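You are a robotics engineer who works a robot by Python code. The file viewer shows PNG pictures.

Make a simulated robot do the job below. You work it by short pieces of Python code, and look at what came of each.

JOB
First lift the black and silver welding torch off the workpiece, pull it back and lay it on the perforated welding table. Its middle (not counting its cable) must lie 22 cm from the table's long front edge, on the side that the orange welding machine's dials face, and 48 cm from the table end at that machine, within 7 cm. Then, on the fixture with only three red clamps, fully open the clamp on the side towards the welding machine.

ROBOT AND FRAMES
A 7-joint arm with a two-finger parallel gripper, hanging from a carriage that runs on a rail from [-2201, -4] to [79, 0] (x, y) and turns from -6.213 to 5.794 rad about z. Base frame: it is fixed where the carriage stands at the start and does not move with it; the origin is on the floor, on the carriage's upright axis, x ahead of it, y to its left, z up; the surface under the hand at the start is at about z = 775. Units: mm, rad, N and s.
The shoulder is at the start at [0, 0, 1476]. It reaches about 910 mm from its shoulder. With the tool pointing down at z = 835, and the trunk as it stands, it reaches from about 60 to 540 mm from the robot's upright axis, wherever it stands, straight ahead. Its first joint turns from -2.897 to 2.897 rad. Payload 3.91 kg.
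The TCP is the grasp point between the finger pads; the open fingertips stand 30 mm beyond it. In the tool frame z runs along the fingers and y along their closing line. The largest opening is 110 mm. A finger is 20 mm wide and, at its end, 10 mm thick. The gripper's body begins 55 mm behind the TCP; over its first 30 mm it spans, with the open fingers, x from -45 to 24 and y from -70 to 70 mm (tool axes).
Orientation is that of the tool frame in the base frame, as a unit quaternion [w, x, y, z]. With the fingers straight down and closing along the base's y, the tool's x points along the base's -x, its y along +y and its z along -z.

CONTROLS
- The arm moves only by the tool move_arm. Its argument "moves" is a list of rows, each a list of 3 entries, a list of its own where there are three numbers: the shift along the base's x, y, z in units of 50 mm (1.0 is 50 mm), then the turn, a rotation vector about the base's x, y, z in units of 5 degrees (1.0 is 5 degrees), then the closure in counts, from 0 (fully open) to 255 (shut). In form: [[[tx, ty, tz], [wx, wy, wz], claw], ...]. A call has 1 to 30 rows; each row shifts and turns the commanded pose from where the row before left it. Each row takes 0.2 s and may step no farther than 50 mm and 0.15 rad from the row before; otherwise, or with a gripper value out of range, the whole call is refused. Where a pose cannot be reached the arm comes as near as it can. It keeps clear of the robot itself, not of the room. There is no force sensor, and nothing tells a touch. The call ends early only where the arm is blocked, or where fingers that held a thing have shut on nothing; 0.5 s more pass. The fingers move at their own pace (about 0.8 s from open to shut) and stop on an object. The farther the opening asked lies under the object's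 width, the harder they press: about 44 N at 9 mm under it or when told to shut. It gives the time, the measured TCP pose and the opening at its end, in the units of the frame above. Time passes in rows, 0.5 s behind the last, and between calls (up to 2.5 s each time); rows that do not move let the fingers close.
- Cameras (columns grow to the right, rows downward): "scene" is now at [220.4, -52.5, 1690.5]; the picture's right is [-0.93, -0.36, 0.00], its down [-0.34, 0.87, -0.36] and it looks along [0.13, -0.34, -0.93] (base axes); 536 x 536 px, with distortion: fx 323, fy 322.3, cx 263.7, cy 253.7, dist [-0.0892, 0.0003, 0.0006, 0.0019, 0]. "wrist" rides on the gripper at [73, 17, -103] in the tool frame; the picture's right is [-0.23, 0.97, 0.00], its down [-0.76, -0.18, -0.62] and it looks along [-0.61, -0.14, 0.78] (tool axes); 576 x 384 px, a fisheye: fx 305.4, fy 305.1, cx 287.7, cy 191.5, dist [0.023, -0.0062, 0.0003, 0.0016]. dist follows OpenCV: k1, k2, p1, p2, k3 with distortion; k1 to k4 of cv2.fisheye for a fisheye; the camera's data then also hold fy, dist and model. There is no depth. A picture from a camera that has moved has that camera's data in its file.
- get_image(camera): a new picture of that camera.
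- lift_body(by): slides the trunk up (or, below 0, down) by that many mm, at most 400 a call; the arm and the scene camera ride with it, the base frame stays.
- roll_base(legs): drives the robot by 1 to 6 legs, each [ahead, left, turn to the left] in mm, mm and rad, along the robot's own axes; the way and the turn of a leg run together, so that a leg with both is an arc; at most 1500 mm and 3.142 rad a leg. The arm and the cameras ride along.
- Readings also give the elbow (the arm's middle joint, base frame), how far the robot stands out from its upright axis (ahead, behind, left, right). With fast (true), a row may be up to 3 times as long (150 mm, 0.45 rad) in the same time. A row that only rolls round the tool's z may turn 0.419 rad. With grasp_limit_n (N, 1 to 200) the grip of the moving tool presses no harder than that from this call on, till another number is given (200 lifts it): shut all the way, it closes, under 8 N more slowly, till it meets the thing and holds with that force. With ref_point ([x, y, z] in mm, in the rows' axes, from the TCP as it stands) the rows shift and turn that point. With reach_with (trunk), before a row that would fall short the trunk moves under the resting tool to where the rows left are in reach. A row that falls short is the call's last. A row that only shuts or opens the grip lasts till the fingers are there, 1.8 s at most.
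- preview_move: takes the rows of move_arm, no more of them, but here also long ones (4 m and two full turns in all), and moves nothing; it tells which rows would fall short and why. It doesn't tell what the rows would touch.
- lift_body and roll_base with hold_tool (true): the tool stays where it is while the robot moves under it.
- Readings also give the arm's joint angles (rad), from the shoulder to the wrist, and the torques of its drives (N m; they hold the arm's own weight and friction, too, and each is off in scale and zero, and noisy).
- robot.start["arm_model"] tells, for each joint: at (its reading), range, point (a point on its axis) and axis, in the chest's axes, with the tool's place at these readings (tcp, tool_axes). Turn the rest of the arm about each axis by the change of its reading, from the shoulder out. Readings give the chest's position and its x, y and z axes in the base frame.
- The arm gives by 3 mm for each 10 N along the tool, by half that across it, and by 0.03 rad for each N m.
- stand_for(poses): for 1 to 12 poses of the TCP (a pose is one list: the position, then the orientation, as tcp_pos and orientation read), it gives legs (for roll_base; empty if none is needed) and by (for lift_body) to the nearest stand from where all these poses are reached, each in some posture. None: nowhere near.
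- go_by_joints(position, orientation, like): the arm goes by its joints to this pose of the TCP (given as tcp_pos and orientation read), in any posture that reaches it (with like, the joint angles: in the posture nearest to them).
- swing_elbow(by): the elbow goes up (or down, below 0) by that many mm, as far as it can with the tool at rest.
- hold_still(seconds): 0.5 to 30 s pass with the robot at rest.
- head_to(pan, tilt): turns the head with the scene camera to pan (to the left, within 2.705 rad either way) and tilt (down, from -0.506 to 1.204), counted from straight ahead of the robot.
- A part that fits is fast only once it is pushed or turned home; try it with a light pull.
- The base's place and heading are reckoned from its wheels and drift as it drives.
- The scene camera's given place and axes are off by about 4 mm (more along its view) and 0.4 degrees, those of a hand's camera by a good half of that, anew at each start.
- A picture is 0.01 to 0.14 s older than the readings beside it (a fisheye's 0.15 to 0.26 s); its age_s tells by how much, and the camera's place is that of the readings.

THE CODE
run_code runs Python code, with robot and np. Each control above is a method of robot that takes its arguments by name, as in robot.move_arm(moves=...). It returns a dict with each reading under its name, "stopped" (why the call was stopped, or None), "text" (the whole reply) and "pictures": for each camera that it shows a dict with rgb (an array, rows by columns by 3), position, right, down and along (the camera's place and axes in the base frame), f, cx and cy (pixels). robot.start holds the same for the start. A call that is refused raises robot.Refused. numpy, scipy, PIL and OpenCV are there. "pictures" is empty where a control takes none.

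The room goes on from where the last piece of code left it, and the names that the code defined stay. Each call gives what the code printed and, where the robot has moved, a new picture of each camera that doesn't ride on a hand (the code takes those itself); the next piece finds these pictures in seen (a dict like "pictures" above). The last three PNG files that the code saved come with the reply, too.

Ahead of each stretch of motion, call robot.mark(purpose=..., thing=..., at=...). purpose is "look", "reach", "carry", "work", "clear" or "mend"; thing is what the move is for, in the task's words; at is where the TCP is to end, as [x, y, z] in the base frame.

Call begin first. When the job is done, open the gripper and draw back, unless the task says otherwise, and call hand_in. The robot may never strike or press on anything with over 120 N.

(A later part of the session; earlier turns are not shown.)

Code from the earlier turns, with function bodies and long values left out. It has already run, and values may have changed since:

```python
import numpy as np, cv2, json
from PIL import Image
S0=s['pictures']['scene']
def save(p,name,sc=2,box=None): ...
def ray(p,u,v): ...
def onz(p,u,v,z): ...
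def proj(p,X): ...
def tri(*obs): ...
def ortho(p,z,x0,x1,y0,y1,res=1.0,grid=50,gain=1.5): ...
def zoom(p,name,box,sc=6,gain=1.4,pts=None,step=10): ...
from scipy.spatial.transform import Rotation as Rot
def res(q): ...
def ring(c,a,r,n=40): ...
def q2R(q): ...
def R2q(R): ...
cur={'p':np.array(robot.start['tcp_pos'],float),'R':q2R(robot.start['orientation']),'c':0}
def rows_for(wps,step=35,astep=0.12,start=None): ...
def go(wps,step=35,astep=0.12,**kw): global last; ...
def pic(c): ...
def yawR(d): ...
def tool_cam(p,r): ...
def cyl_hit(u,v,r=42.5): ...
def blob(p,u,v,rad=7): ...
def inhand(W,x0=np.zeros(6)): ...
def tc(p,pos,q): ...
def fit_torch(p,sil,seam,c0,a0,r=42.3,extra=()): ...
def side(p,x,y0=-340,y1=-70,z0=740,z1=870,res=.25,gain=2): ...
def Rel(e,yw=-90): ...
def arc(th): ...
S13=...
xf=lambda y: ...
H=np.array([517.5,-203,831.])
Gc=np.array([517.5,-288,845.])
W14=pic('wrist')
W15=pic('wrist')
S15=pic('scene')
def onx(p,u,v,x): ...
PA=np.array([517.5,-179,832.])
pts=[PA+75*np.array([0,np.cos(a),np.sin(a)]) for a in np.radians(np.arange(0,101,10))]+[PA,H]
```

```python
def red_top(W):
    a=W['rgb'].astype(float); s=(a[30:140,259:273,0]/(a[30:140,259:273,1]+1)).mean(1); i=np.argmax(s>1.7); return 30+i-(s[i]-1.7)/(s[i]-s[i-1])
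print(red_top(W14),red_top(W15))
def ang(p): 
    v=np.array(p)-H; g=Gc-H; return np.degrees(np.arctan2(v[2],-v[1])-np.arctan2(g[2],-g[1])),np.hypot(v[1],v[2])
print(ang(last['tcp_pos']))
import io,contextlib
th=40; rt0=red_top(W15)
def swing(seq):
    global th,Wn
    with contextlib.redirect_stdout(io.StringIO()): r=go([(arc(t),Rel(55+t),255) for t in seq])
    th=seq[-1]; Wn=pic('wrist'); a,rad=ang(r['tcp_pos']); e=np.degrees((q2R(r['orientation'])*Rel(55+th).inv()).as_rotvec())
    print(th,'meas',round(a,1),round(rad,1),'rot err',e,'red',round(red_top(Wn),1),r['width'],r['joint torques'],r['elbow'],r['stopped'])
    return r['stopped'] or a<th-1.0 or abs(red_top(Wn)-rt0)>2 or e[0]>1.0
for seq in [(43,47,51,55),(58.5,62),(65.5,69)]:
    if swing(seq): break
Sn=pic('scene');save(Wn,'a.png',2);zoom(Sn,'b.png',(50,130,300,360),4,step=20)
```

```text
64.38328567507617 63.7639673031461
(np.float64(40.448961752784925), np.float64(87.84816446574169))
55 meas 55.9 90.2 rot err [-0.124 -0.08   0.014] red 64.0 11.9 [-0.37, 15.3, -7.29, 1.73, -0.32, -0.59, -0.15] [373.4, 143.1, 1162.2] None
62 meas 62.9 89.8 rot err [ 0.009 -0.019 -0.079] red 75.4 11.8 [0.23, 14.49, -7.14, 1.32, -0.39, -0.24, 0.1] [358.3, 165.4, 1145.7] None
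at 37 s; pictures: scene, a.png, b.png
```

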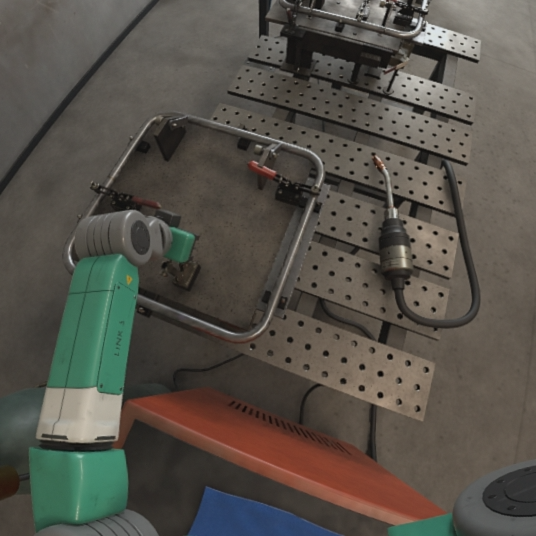

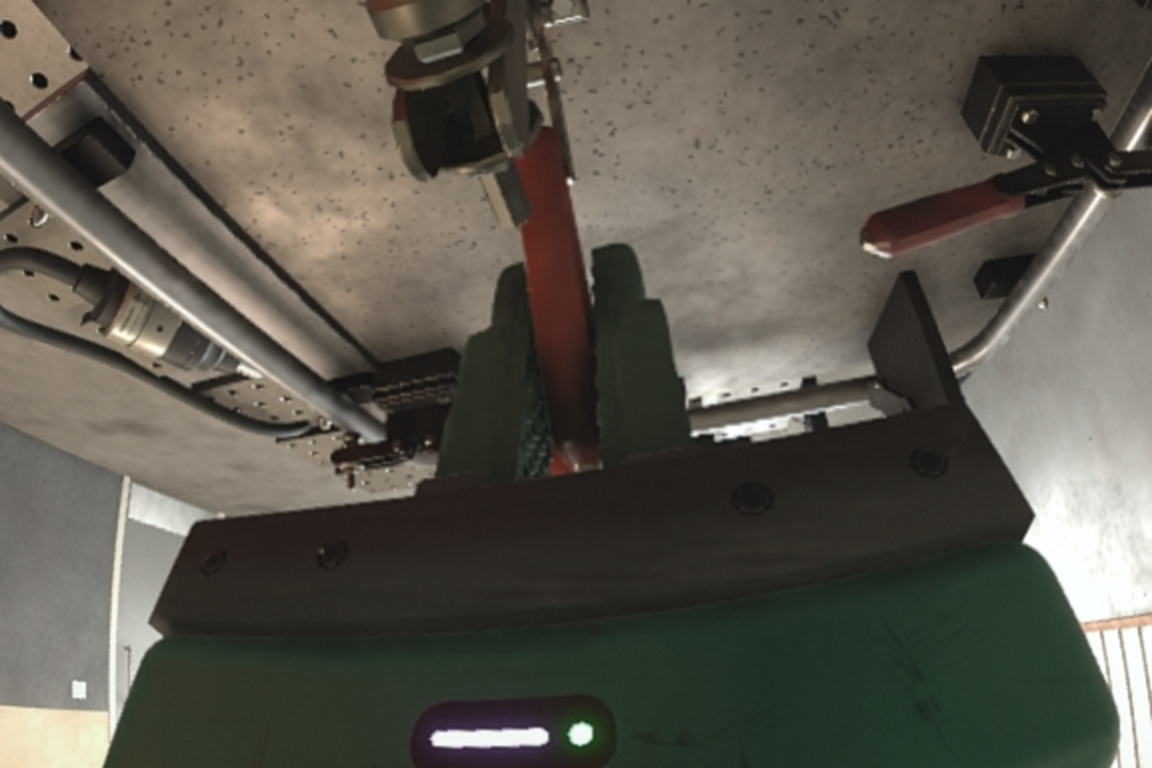

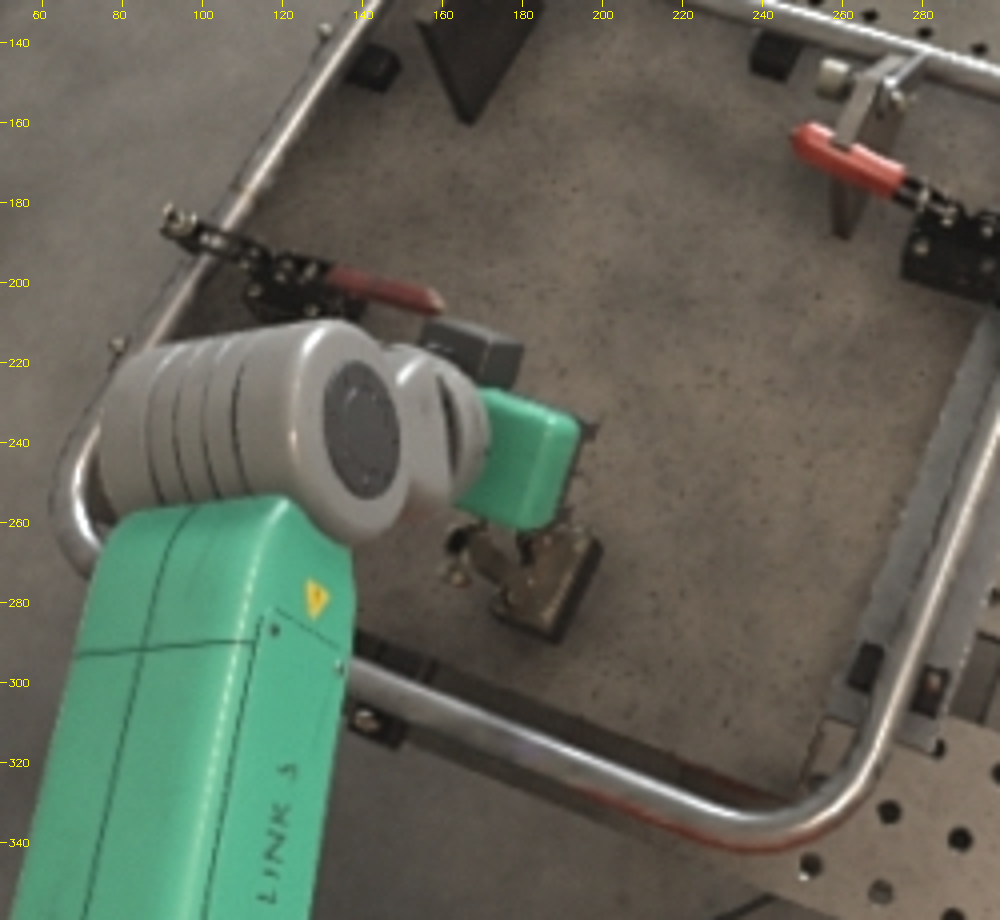

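```python
W16=Wn
sp=onx(W16,258,108,517.5);print('spindle top',sp,np.degrees(np.arctan2(sp[2]-PA[2],sp[1]-PA[1]))-np.degrees(np.arctan2(20,73)))
for a in (75,80,85,90,95):
    X=PA+Rot.from_euler('x',a,degrees=True).apply([0,73,21]); print(a,proj(W16,X),q2R(last['orientation']).inv().apply(X-last['tcp_pos']))
swing((64,66)); W17=Wn
Sn=pic('scene');save(Wn,'a.png',2);zoom(Sn,'b.png',(130,220,215,320),9,gain=1.9,step=5,pts=np.array(pts))
```

```text
spindle top [ 517.5   -195.687  905.564] 87.45884436632318
75 [[243.8    82.176]] [ 48.443  -0.272 -15.076]
80 [[250.465  95.581]] [ 42.736  -0.263 -11.709]
85 [[256.33  106.251]] [37.344 -0.254 -7.857]
90 [[261.407 114.4  ]] [32.308 -0.246 -3.55 ]
95 [[265.74  120.287]] [27.666 -0.238  1.18 ]
66 meas 62.3 88.0 rot err [0.234 0.1   0.056] red 123.7 11.8 [-5.43, 17.24, -7.21, 0.48, 0.14, -1.72, 0.06] [345.4, 169.5, 1134.5] None
at 38 s; pictures: scene, a.png, b.png
```

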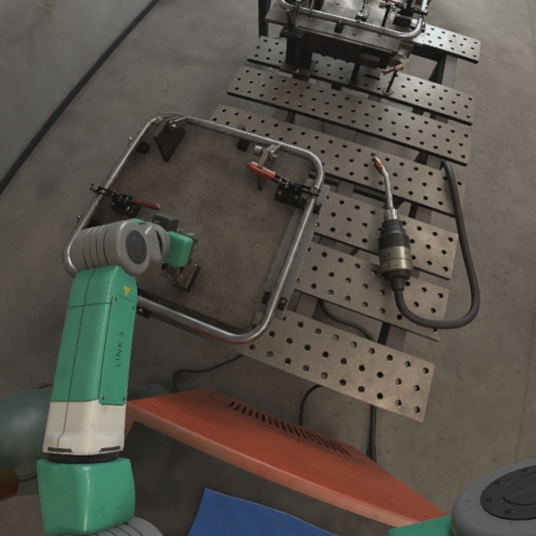

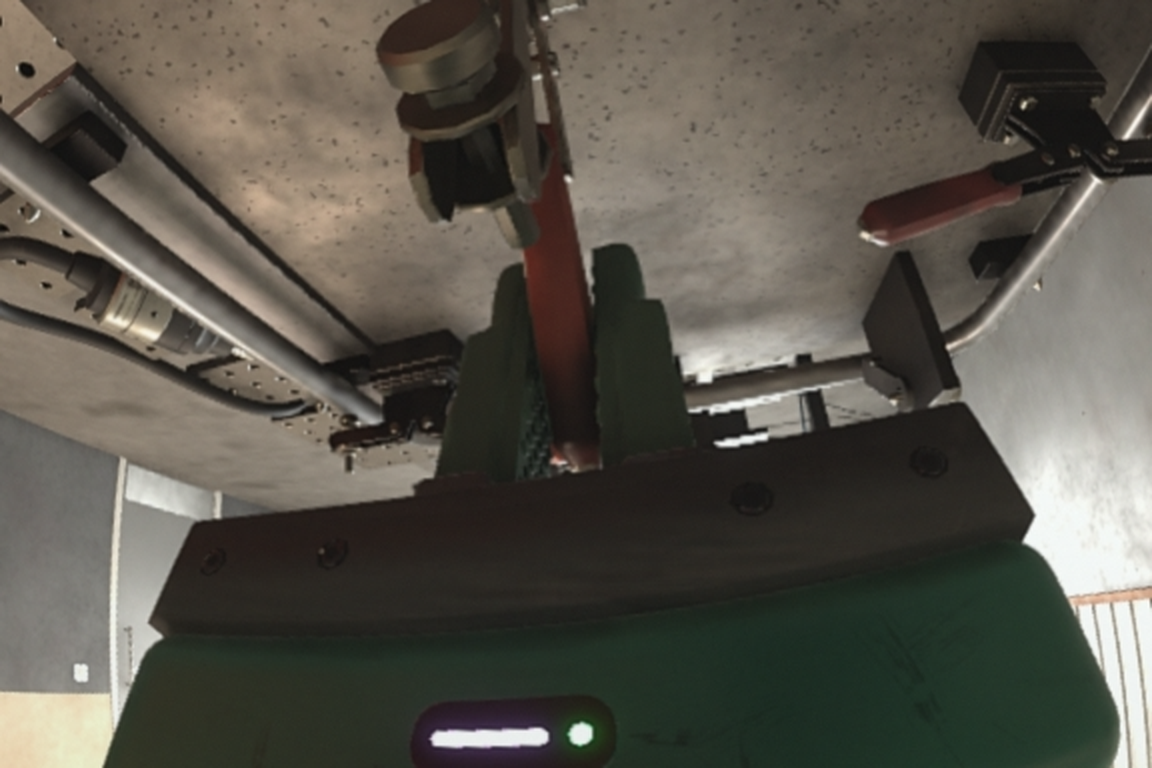

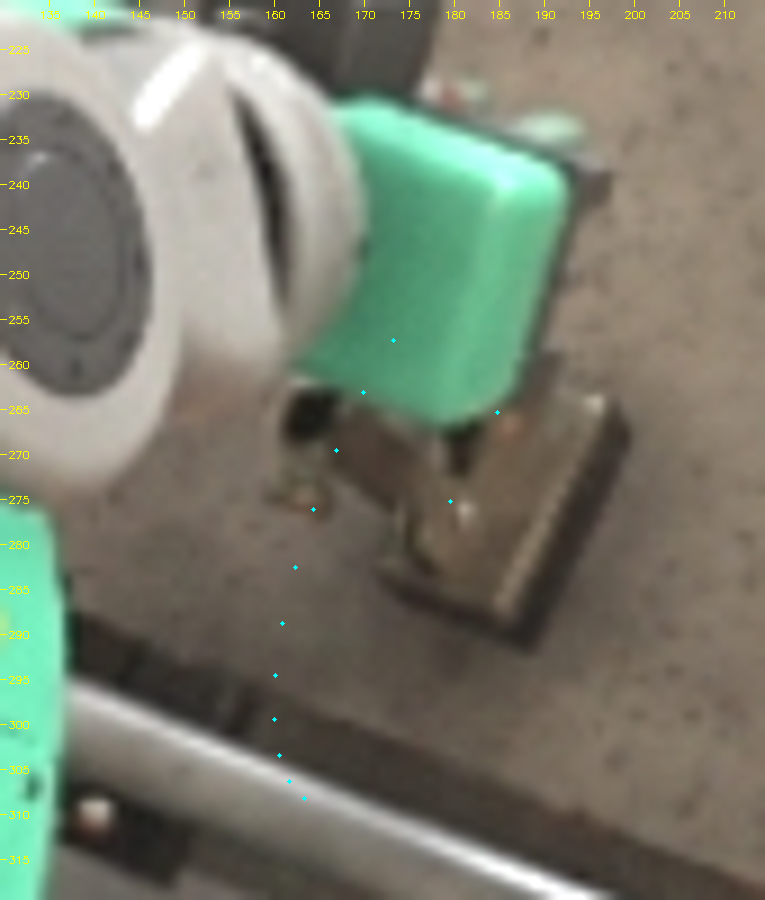

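```python
W17=pic('wrist')
for W,uv,ft in ((W16,(259,110),None),(W17,(263,120),(218,18))):
    sp=onx(W,*uv,517.5);print(sp,np.degrees(np.arctan2(sp[2]-PA[2],sp[1]-PA[1]))-np.degrees(np.arctan2(20,73)))
def armpts(a): return np.array([PA+Rot.from_euler('x',a,degrees=True).apply(v) for v in ([0,73,21],[0,73,-14],[-6,86,0],[6,86,0])])
zoom(W16,'a.png',(170,0,320,140),6,gain=2.0,pts=armpts(87));zoom(W17,'b.png',(170,0,320,140),6,gain=2.0,pts=armpts(87))
print(last['text'])
```

```text
[ 517.5   -196.912  905.464] 88.3810278507102
[ 517.5   -199.922  905.355] 90.59729548672505
t: 37.5
tcp_pos: [519.1, -230.7, 914.5]
orientation: [0.187, 0.681, 0.682, -0.188]
width: 11.8
joint angles: [-0.654, 1.244, 1.738, 1.765, -1.466, -0.995, 0.501]
joint torques: [-5.43, 17.24, -7.21, 0.48, 0.14, -1.72, 0.06]
elbow: [345.4, 169.5, 1134.5]
joints allow a turn about the tool's z of: [2.443, -3.665]
trunk travel left (down, up): [-179.0, 401.0]
robot x, y, heading: [59.5, -0.1, 0.007]
stands out: [515.0, 99.0, 241.0, 255.0]
chest position: [62.3, -2.5, 1256.9]
chest axes: [[1.0, -0.0005, 0.0005], [0.0005, 1.0, -0.002], [-0.0005, 0.002, 1.0]]
head pan, tilt: [-1.201, 1.201]
at 38 s; pictures: a.png, b.png
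```

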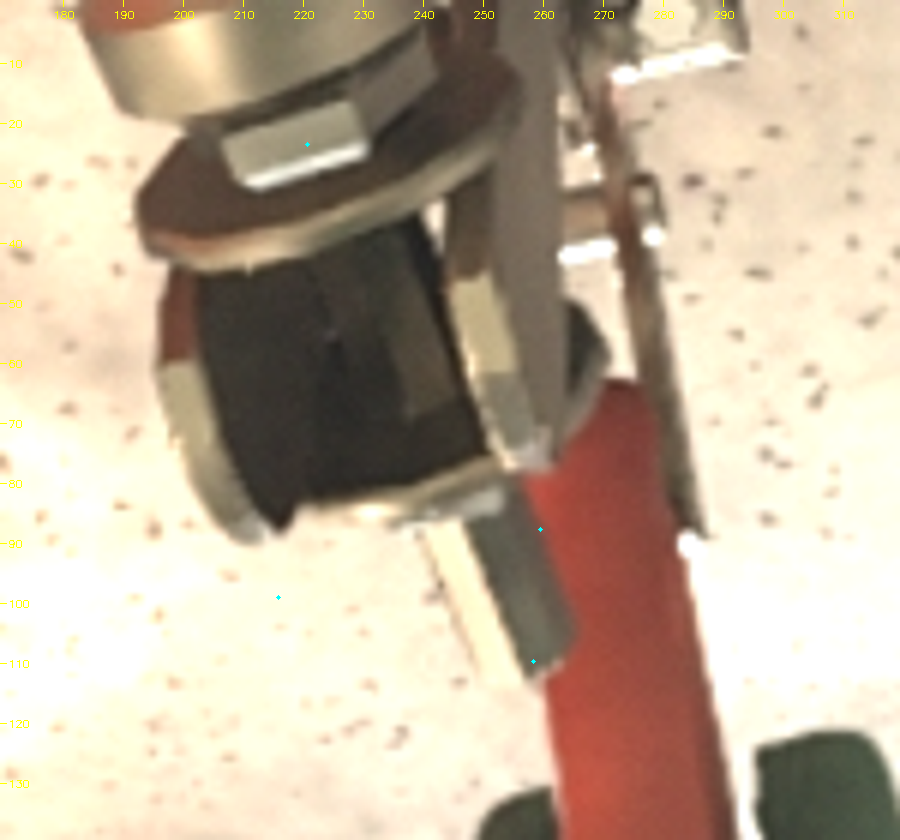

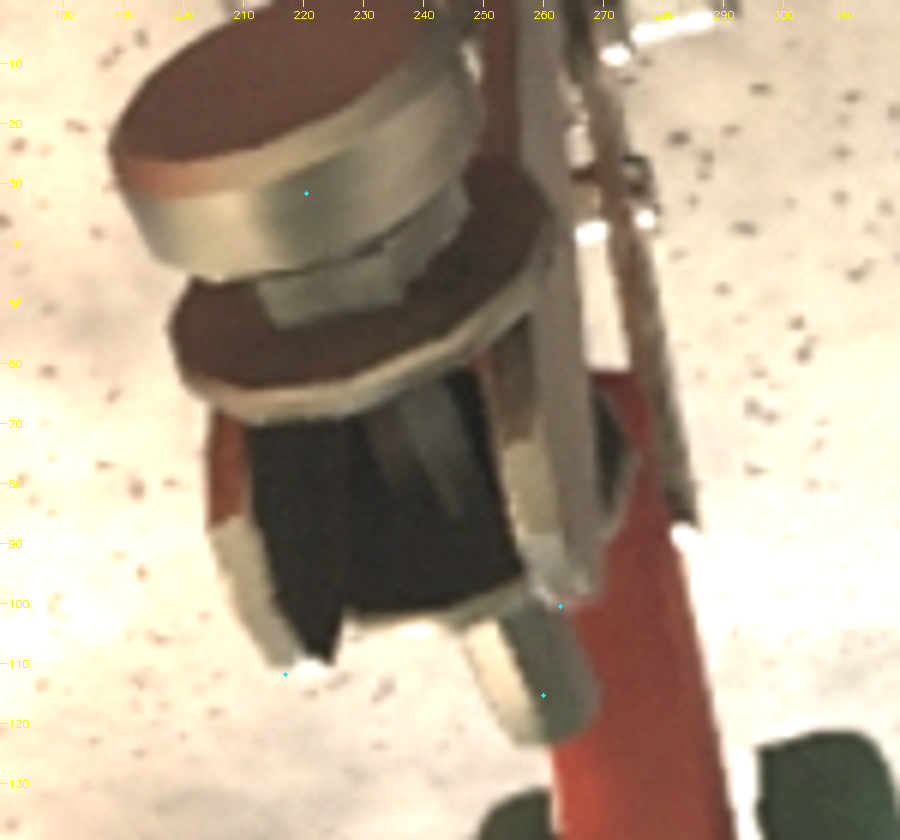

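```python
E=np.array([505,-265,1030.])
robot.mark(purpose='clear',thing='clamp on the side towards the welding machine',at=E.tolist())
p=cur['p'].copy()
wps=[(p,None,140),(p+[0,-3,62],Rel(116),140,20),(E,Rel(80),0,20)]
print(robot.preview_move(moves=rows_for(wps)[0])['text'])
r=go(wps)
W18=pic('wrist');S18=pic('scene');save(W18,'a.png',2);zoom(S18,'b.png',(50,100,500,400),2,step=20);Image.fromarray(ortho(S18,591,-300,450,-950,0,res=1)).save('c.png')
```

```text
every row is in reach
11 rows; stopped: None
t: 40.6
tcp_pos: [506.0, -263.4, 1030.2]
orientation: [-0.063, 0.704, 0.704, 0.059]
width: 110.2
joint angles: [-0.194, 1.658, 1.721, 1.618, -1.628, -1.59, 0.157]
joint torques: [-0.22, 18.95, -9.4, -1.7, 0.13, -0.19, -0.12]
elbow: [416.9, 31.7, 1280.7]
joints allow a turn about the tool's z of: [2.793, -3.142]
trunk travel left (down, up): [-179.0, 401.0]
robot x, y, heading: [59.5, 0.0, 0.007]
stands out: [516.0, 94.0, 96.0, 349.0]
chest position: [60.0, -0.1, 1257.1]
chest axes: [[1.0, 0.0001, 0.0], [-0.0001, 1.0, 0.0002], [0.0, -0.0002, 1.0]]
head pan, tilt: [-1.201, 1.201]
err [1.  1.6 0.2] [-0.096  0.323  0.028]
at 41 s; pictures: scene, a.png, b.png, c.png
```

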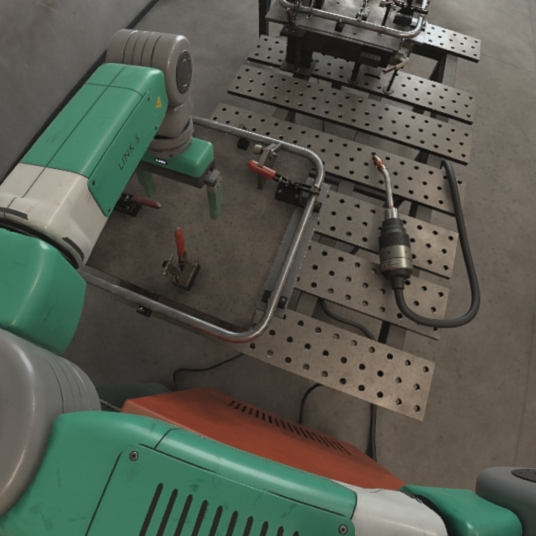

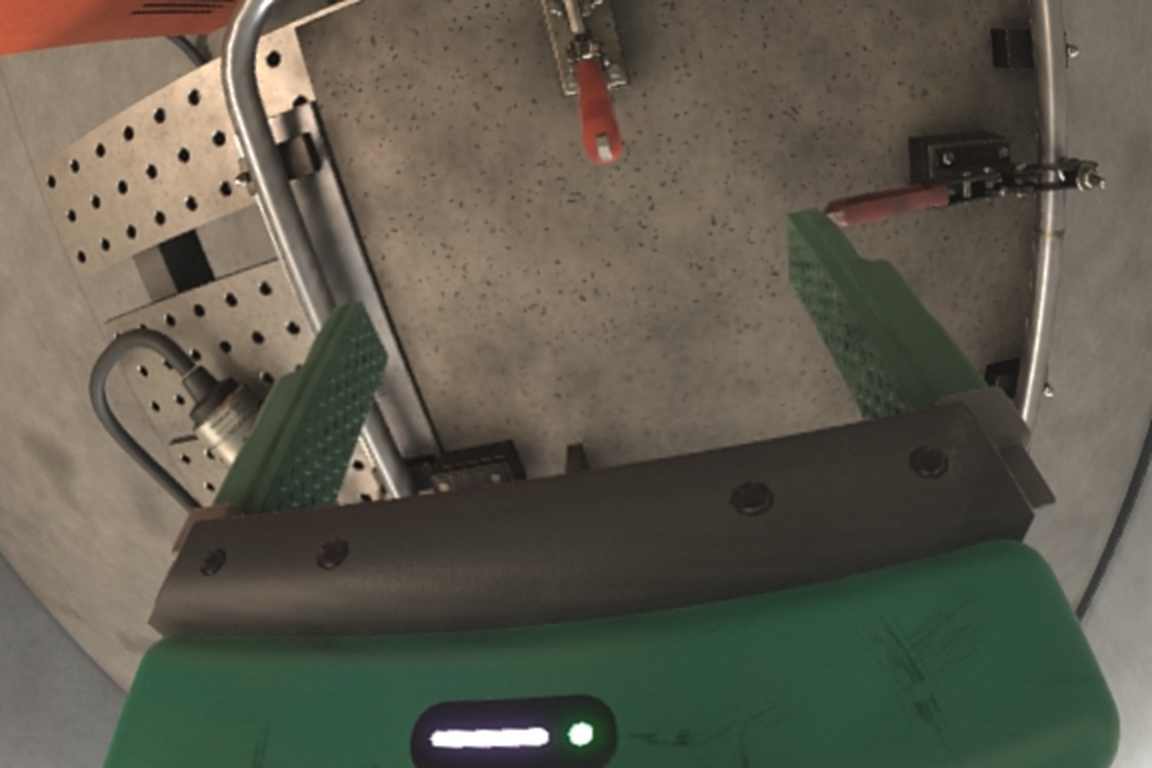

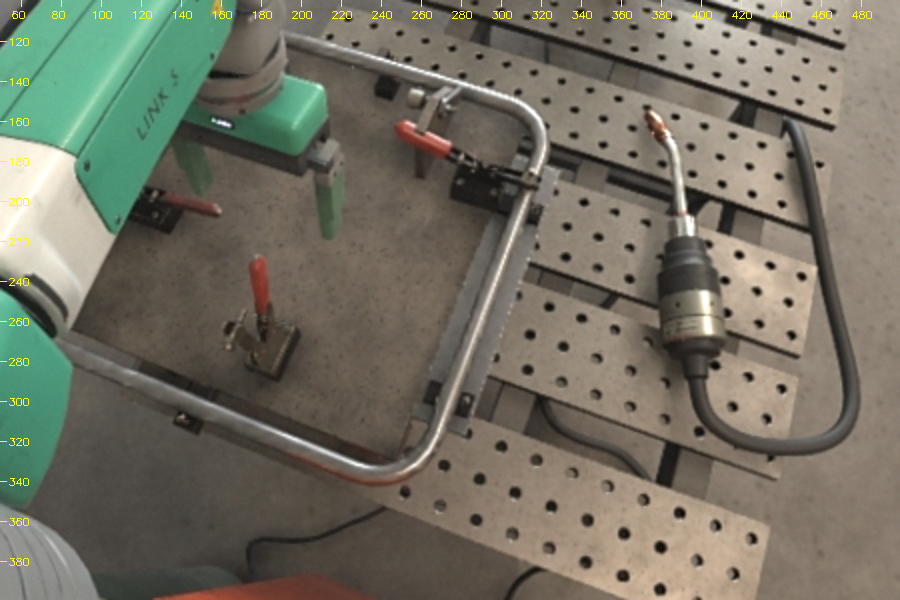

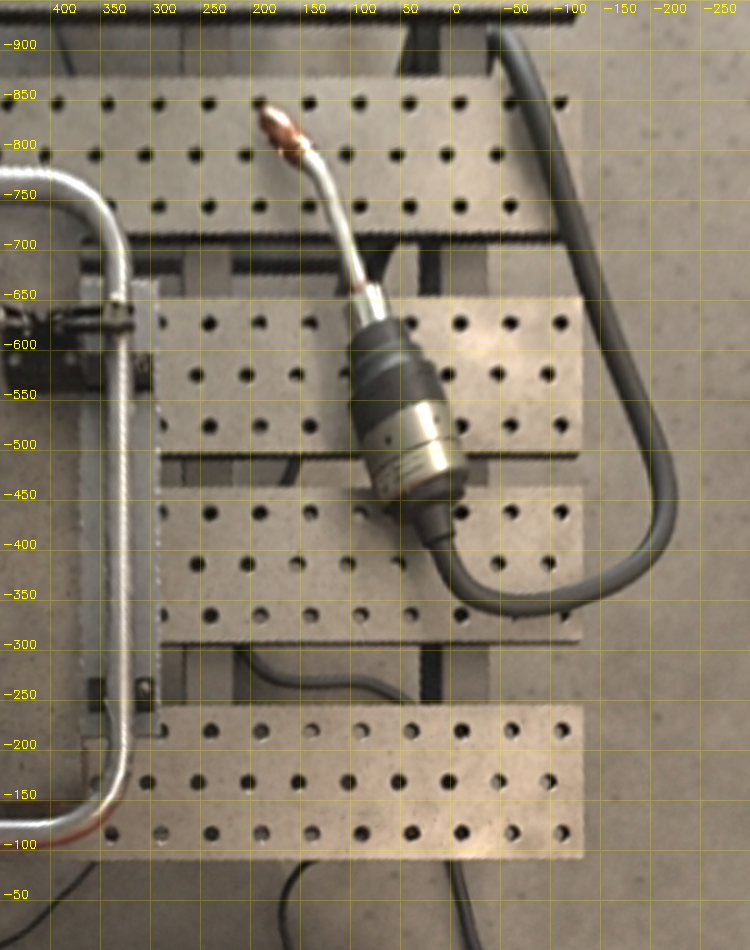

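```python
Wf=pic('wrist');Sf=pic('scene')
t0=np.array([516.2,-311,850.])
for a in (58,60,62,64,66): print(a,proj(Wf,H+Rot.from_euler('x',-a,degrees=True).apply(t0-H)))
tip=onz(Sf,373.5,154.5,600);back=onz(Sf,397.5,287.5,635);m=(tip+back)/2;cn=onz(Sf,423,420,591)
print('middle',m,'corner',cn,'from front edge',m[0]-cn[0],'from end',cn[1]-m[1])
zoom(Wf,'a.png',(250,0,350,100),8,gain=1.4,step=5);zoom(Sf,'b.png',(140,215,215,300),10,gain=1.9,step=5);zoom(Sf,'c.png',(330,130,500,440),3,pts=np.array([tip,back,m,cn]),step=20)
```

```text
58 [[303.714  87.1  ]]
60 [[302.624  82.431]]
62 [[301.493  77.588]]
64 [[300.323  72.584]]
66 [[299.117  67.433]]
middle [ 107.615 -614.387  617.5  ] corner [-134.63   -94.558  591.   ] from front edge 242.2448162183006 from end 519.829316330179
at 41 s; pictures: a.png, b.png, c.png
```

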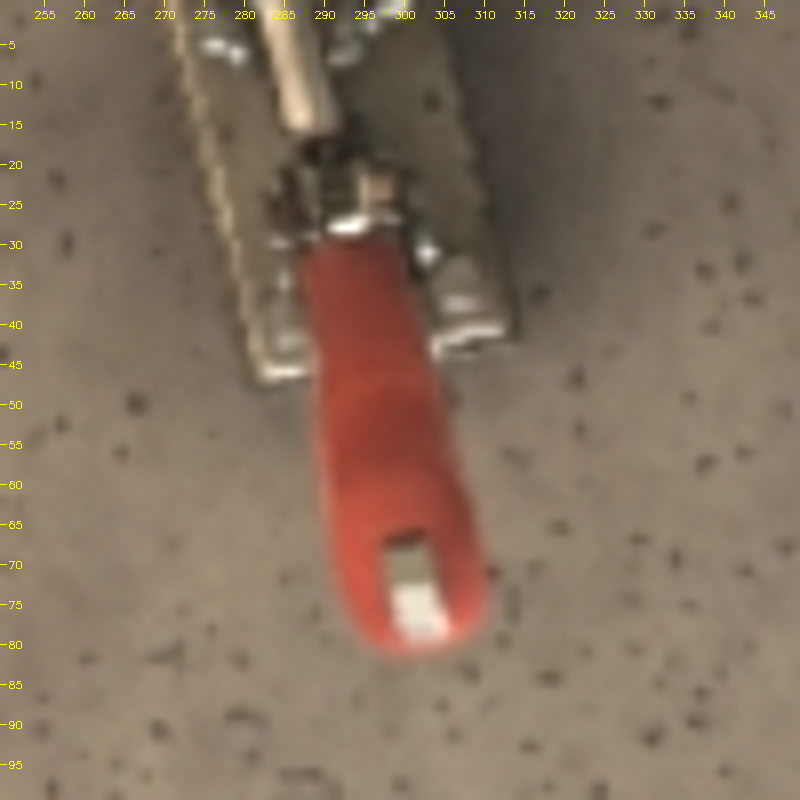

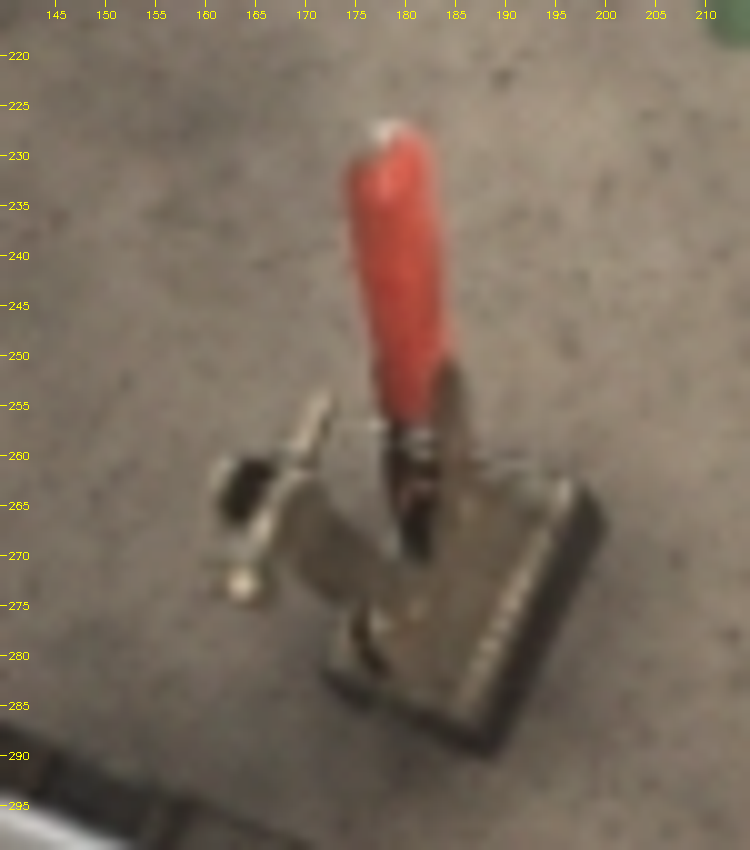

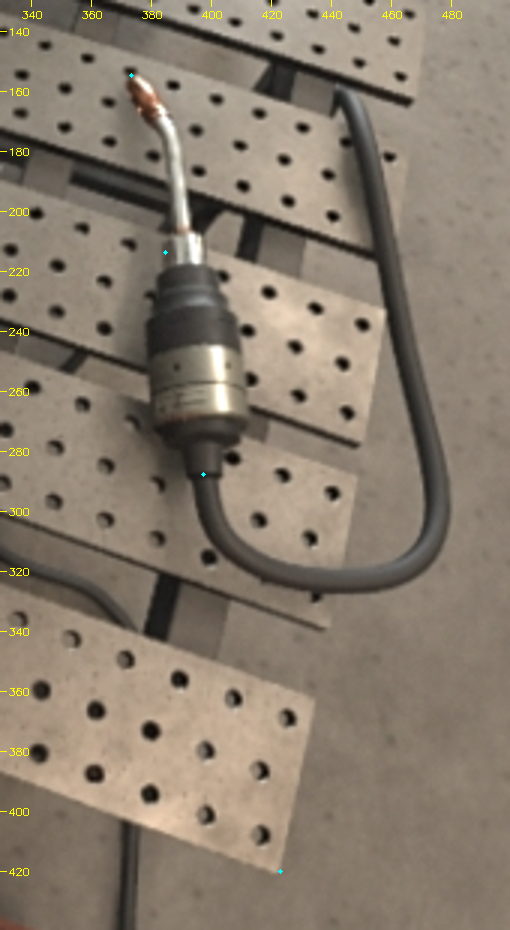

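Request:
hand_in()

```text
Handed in.
```

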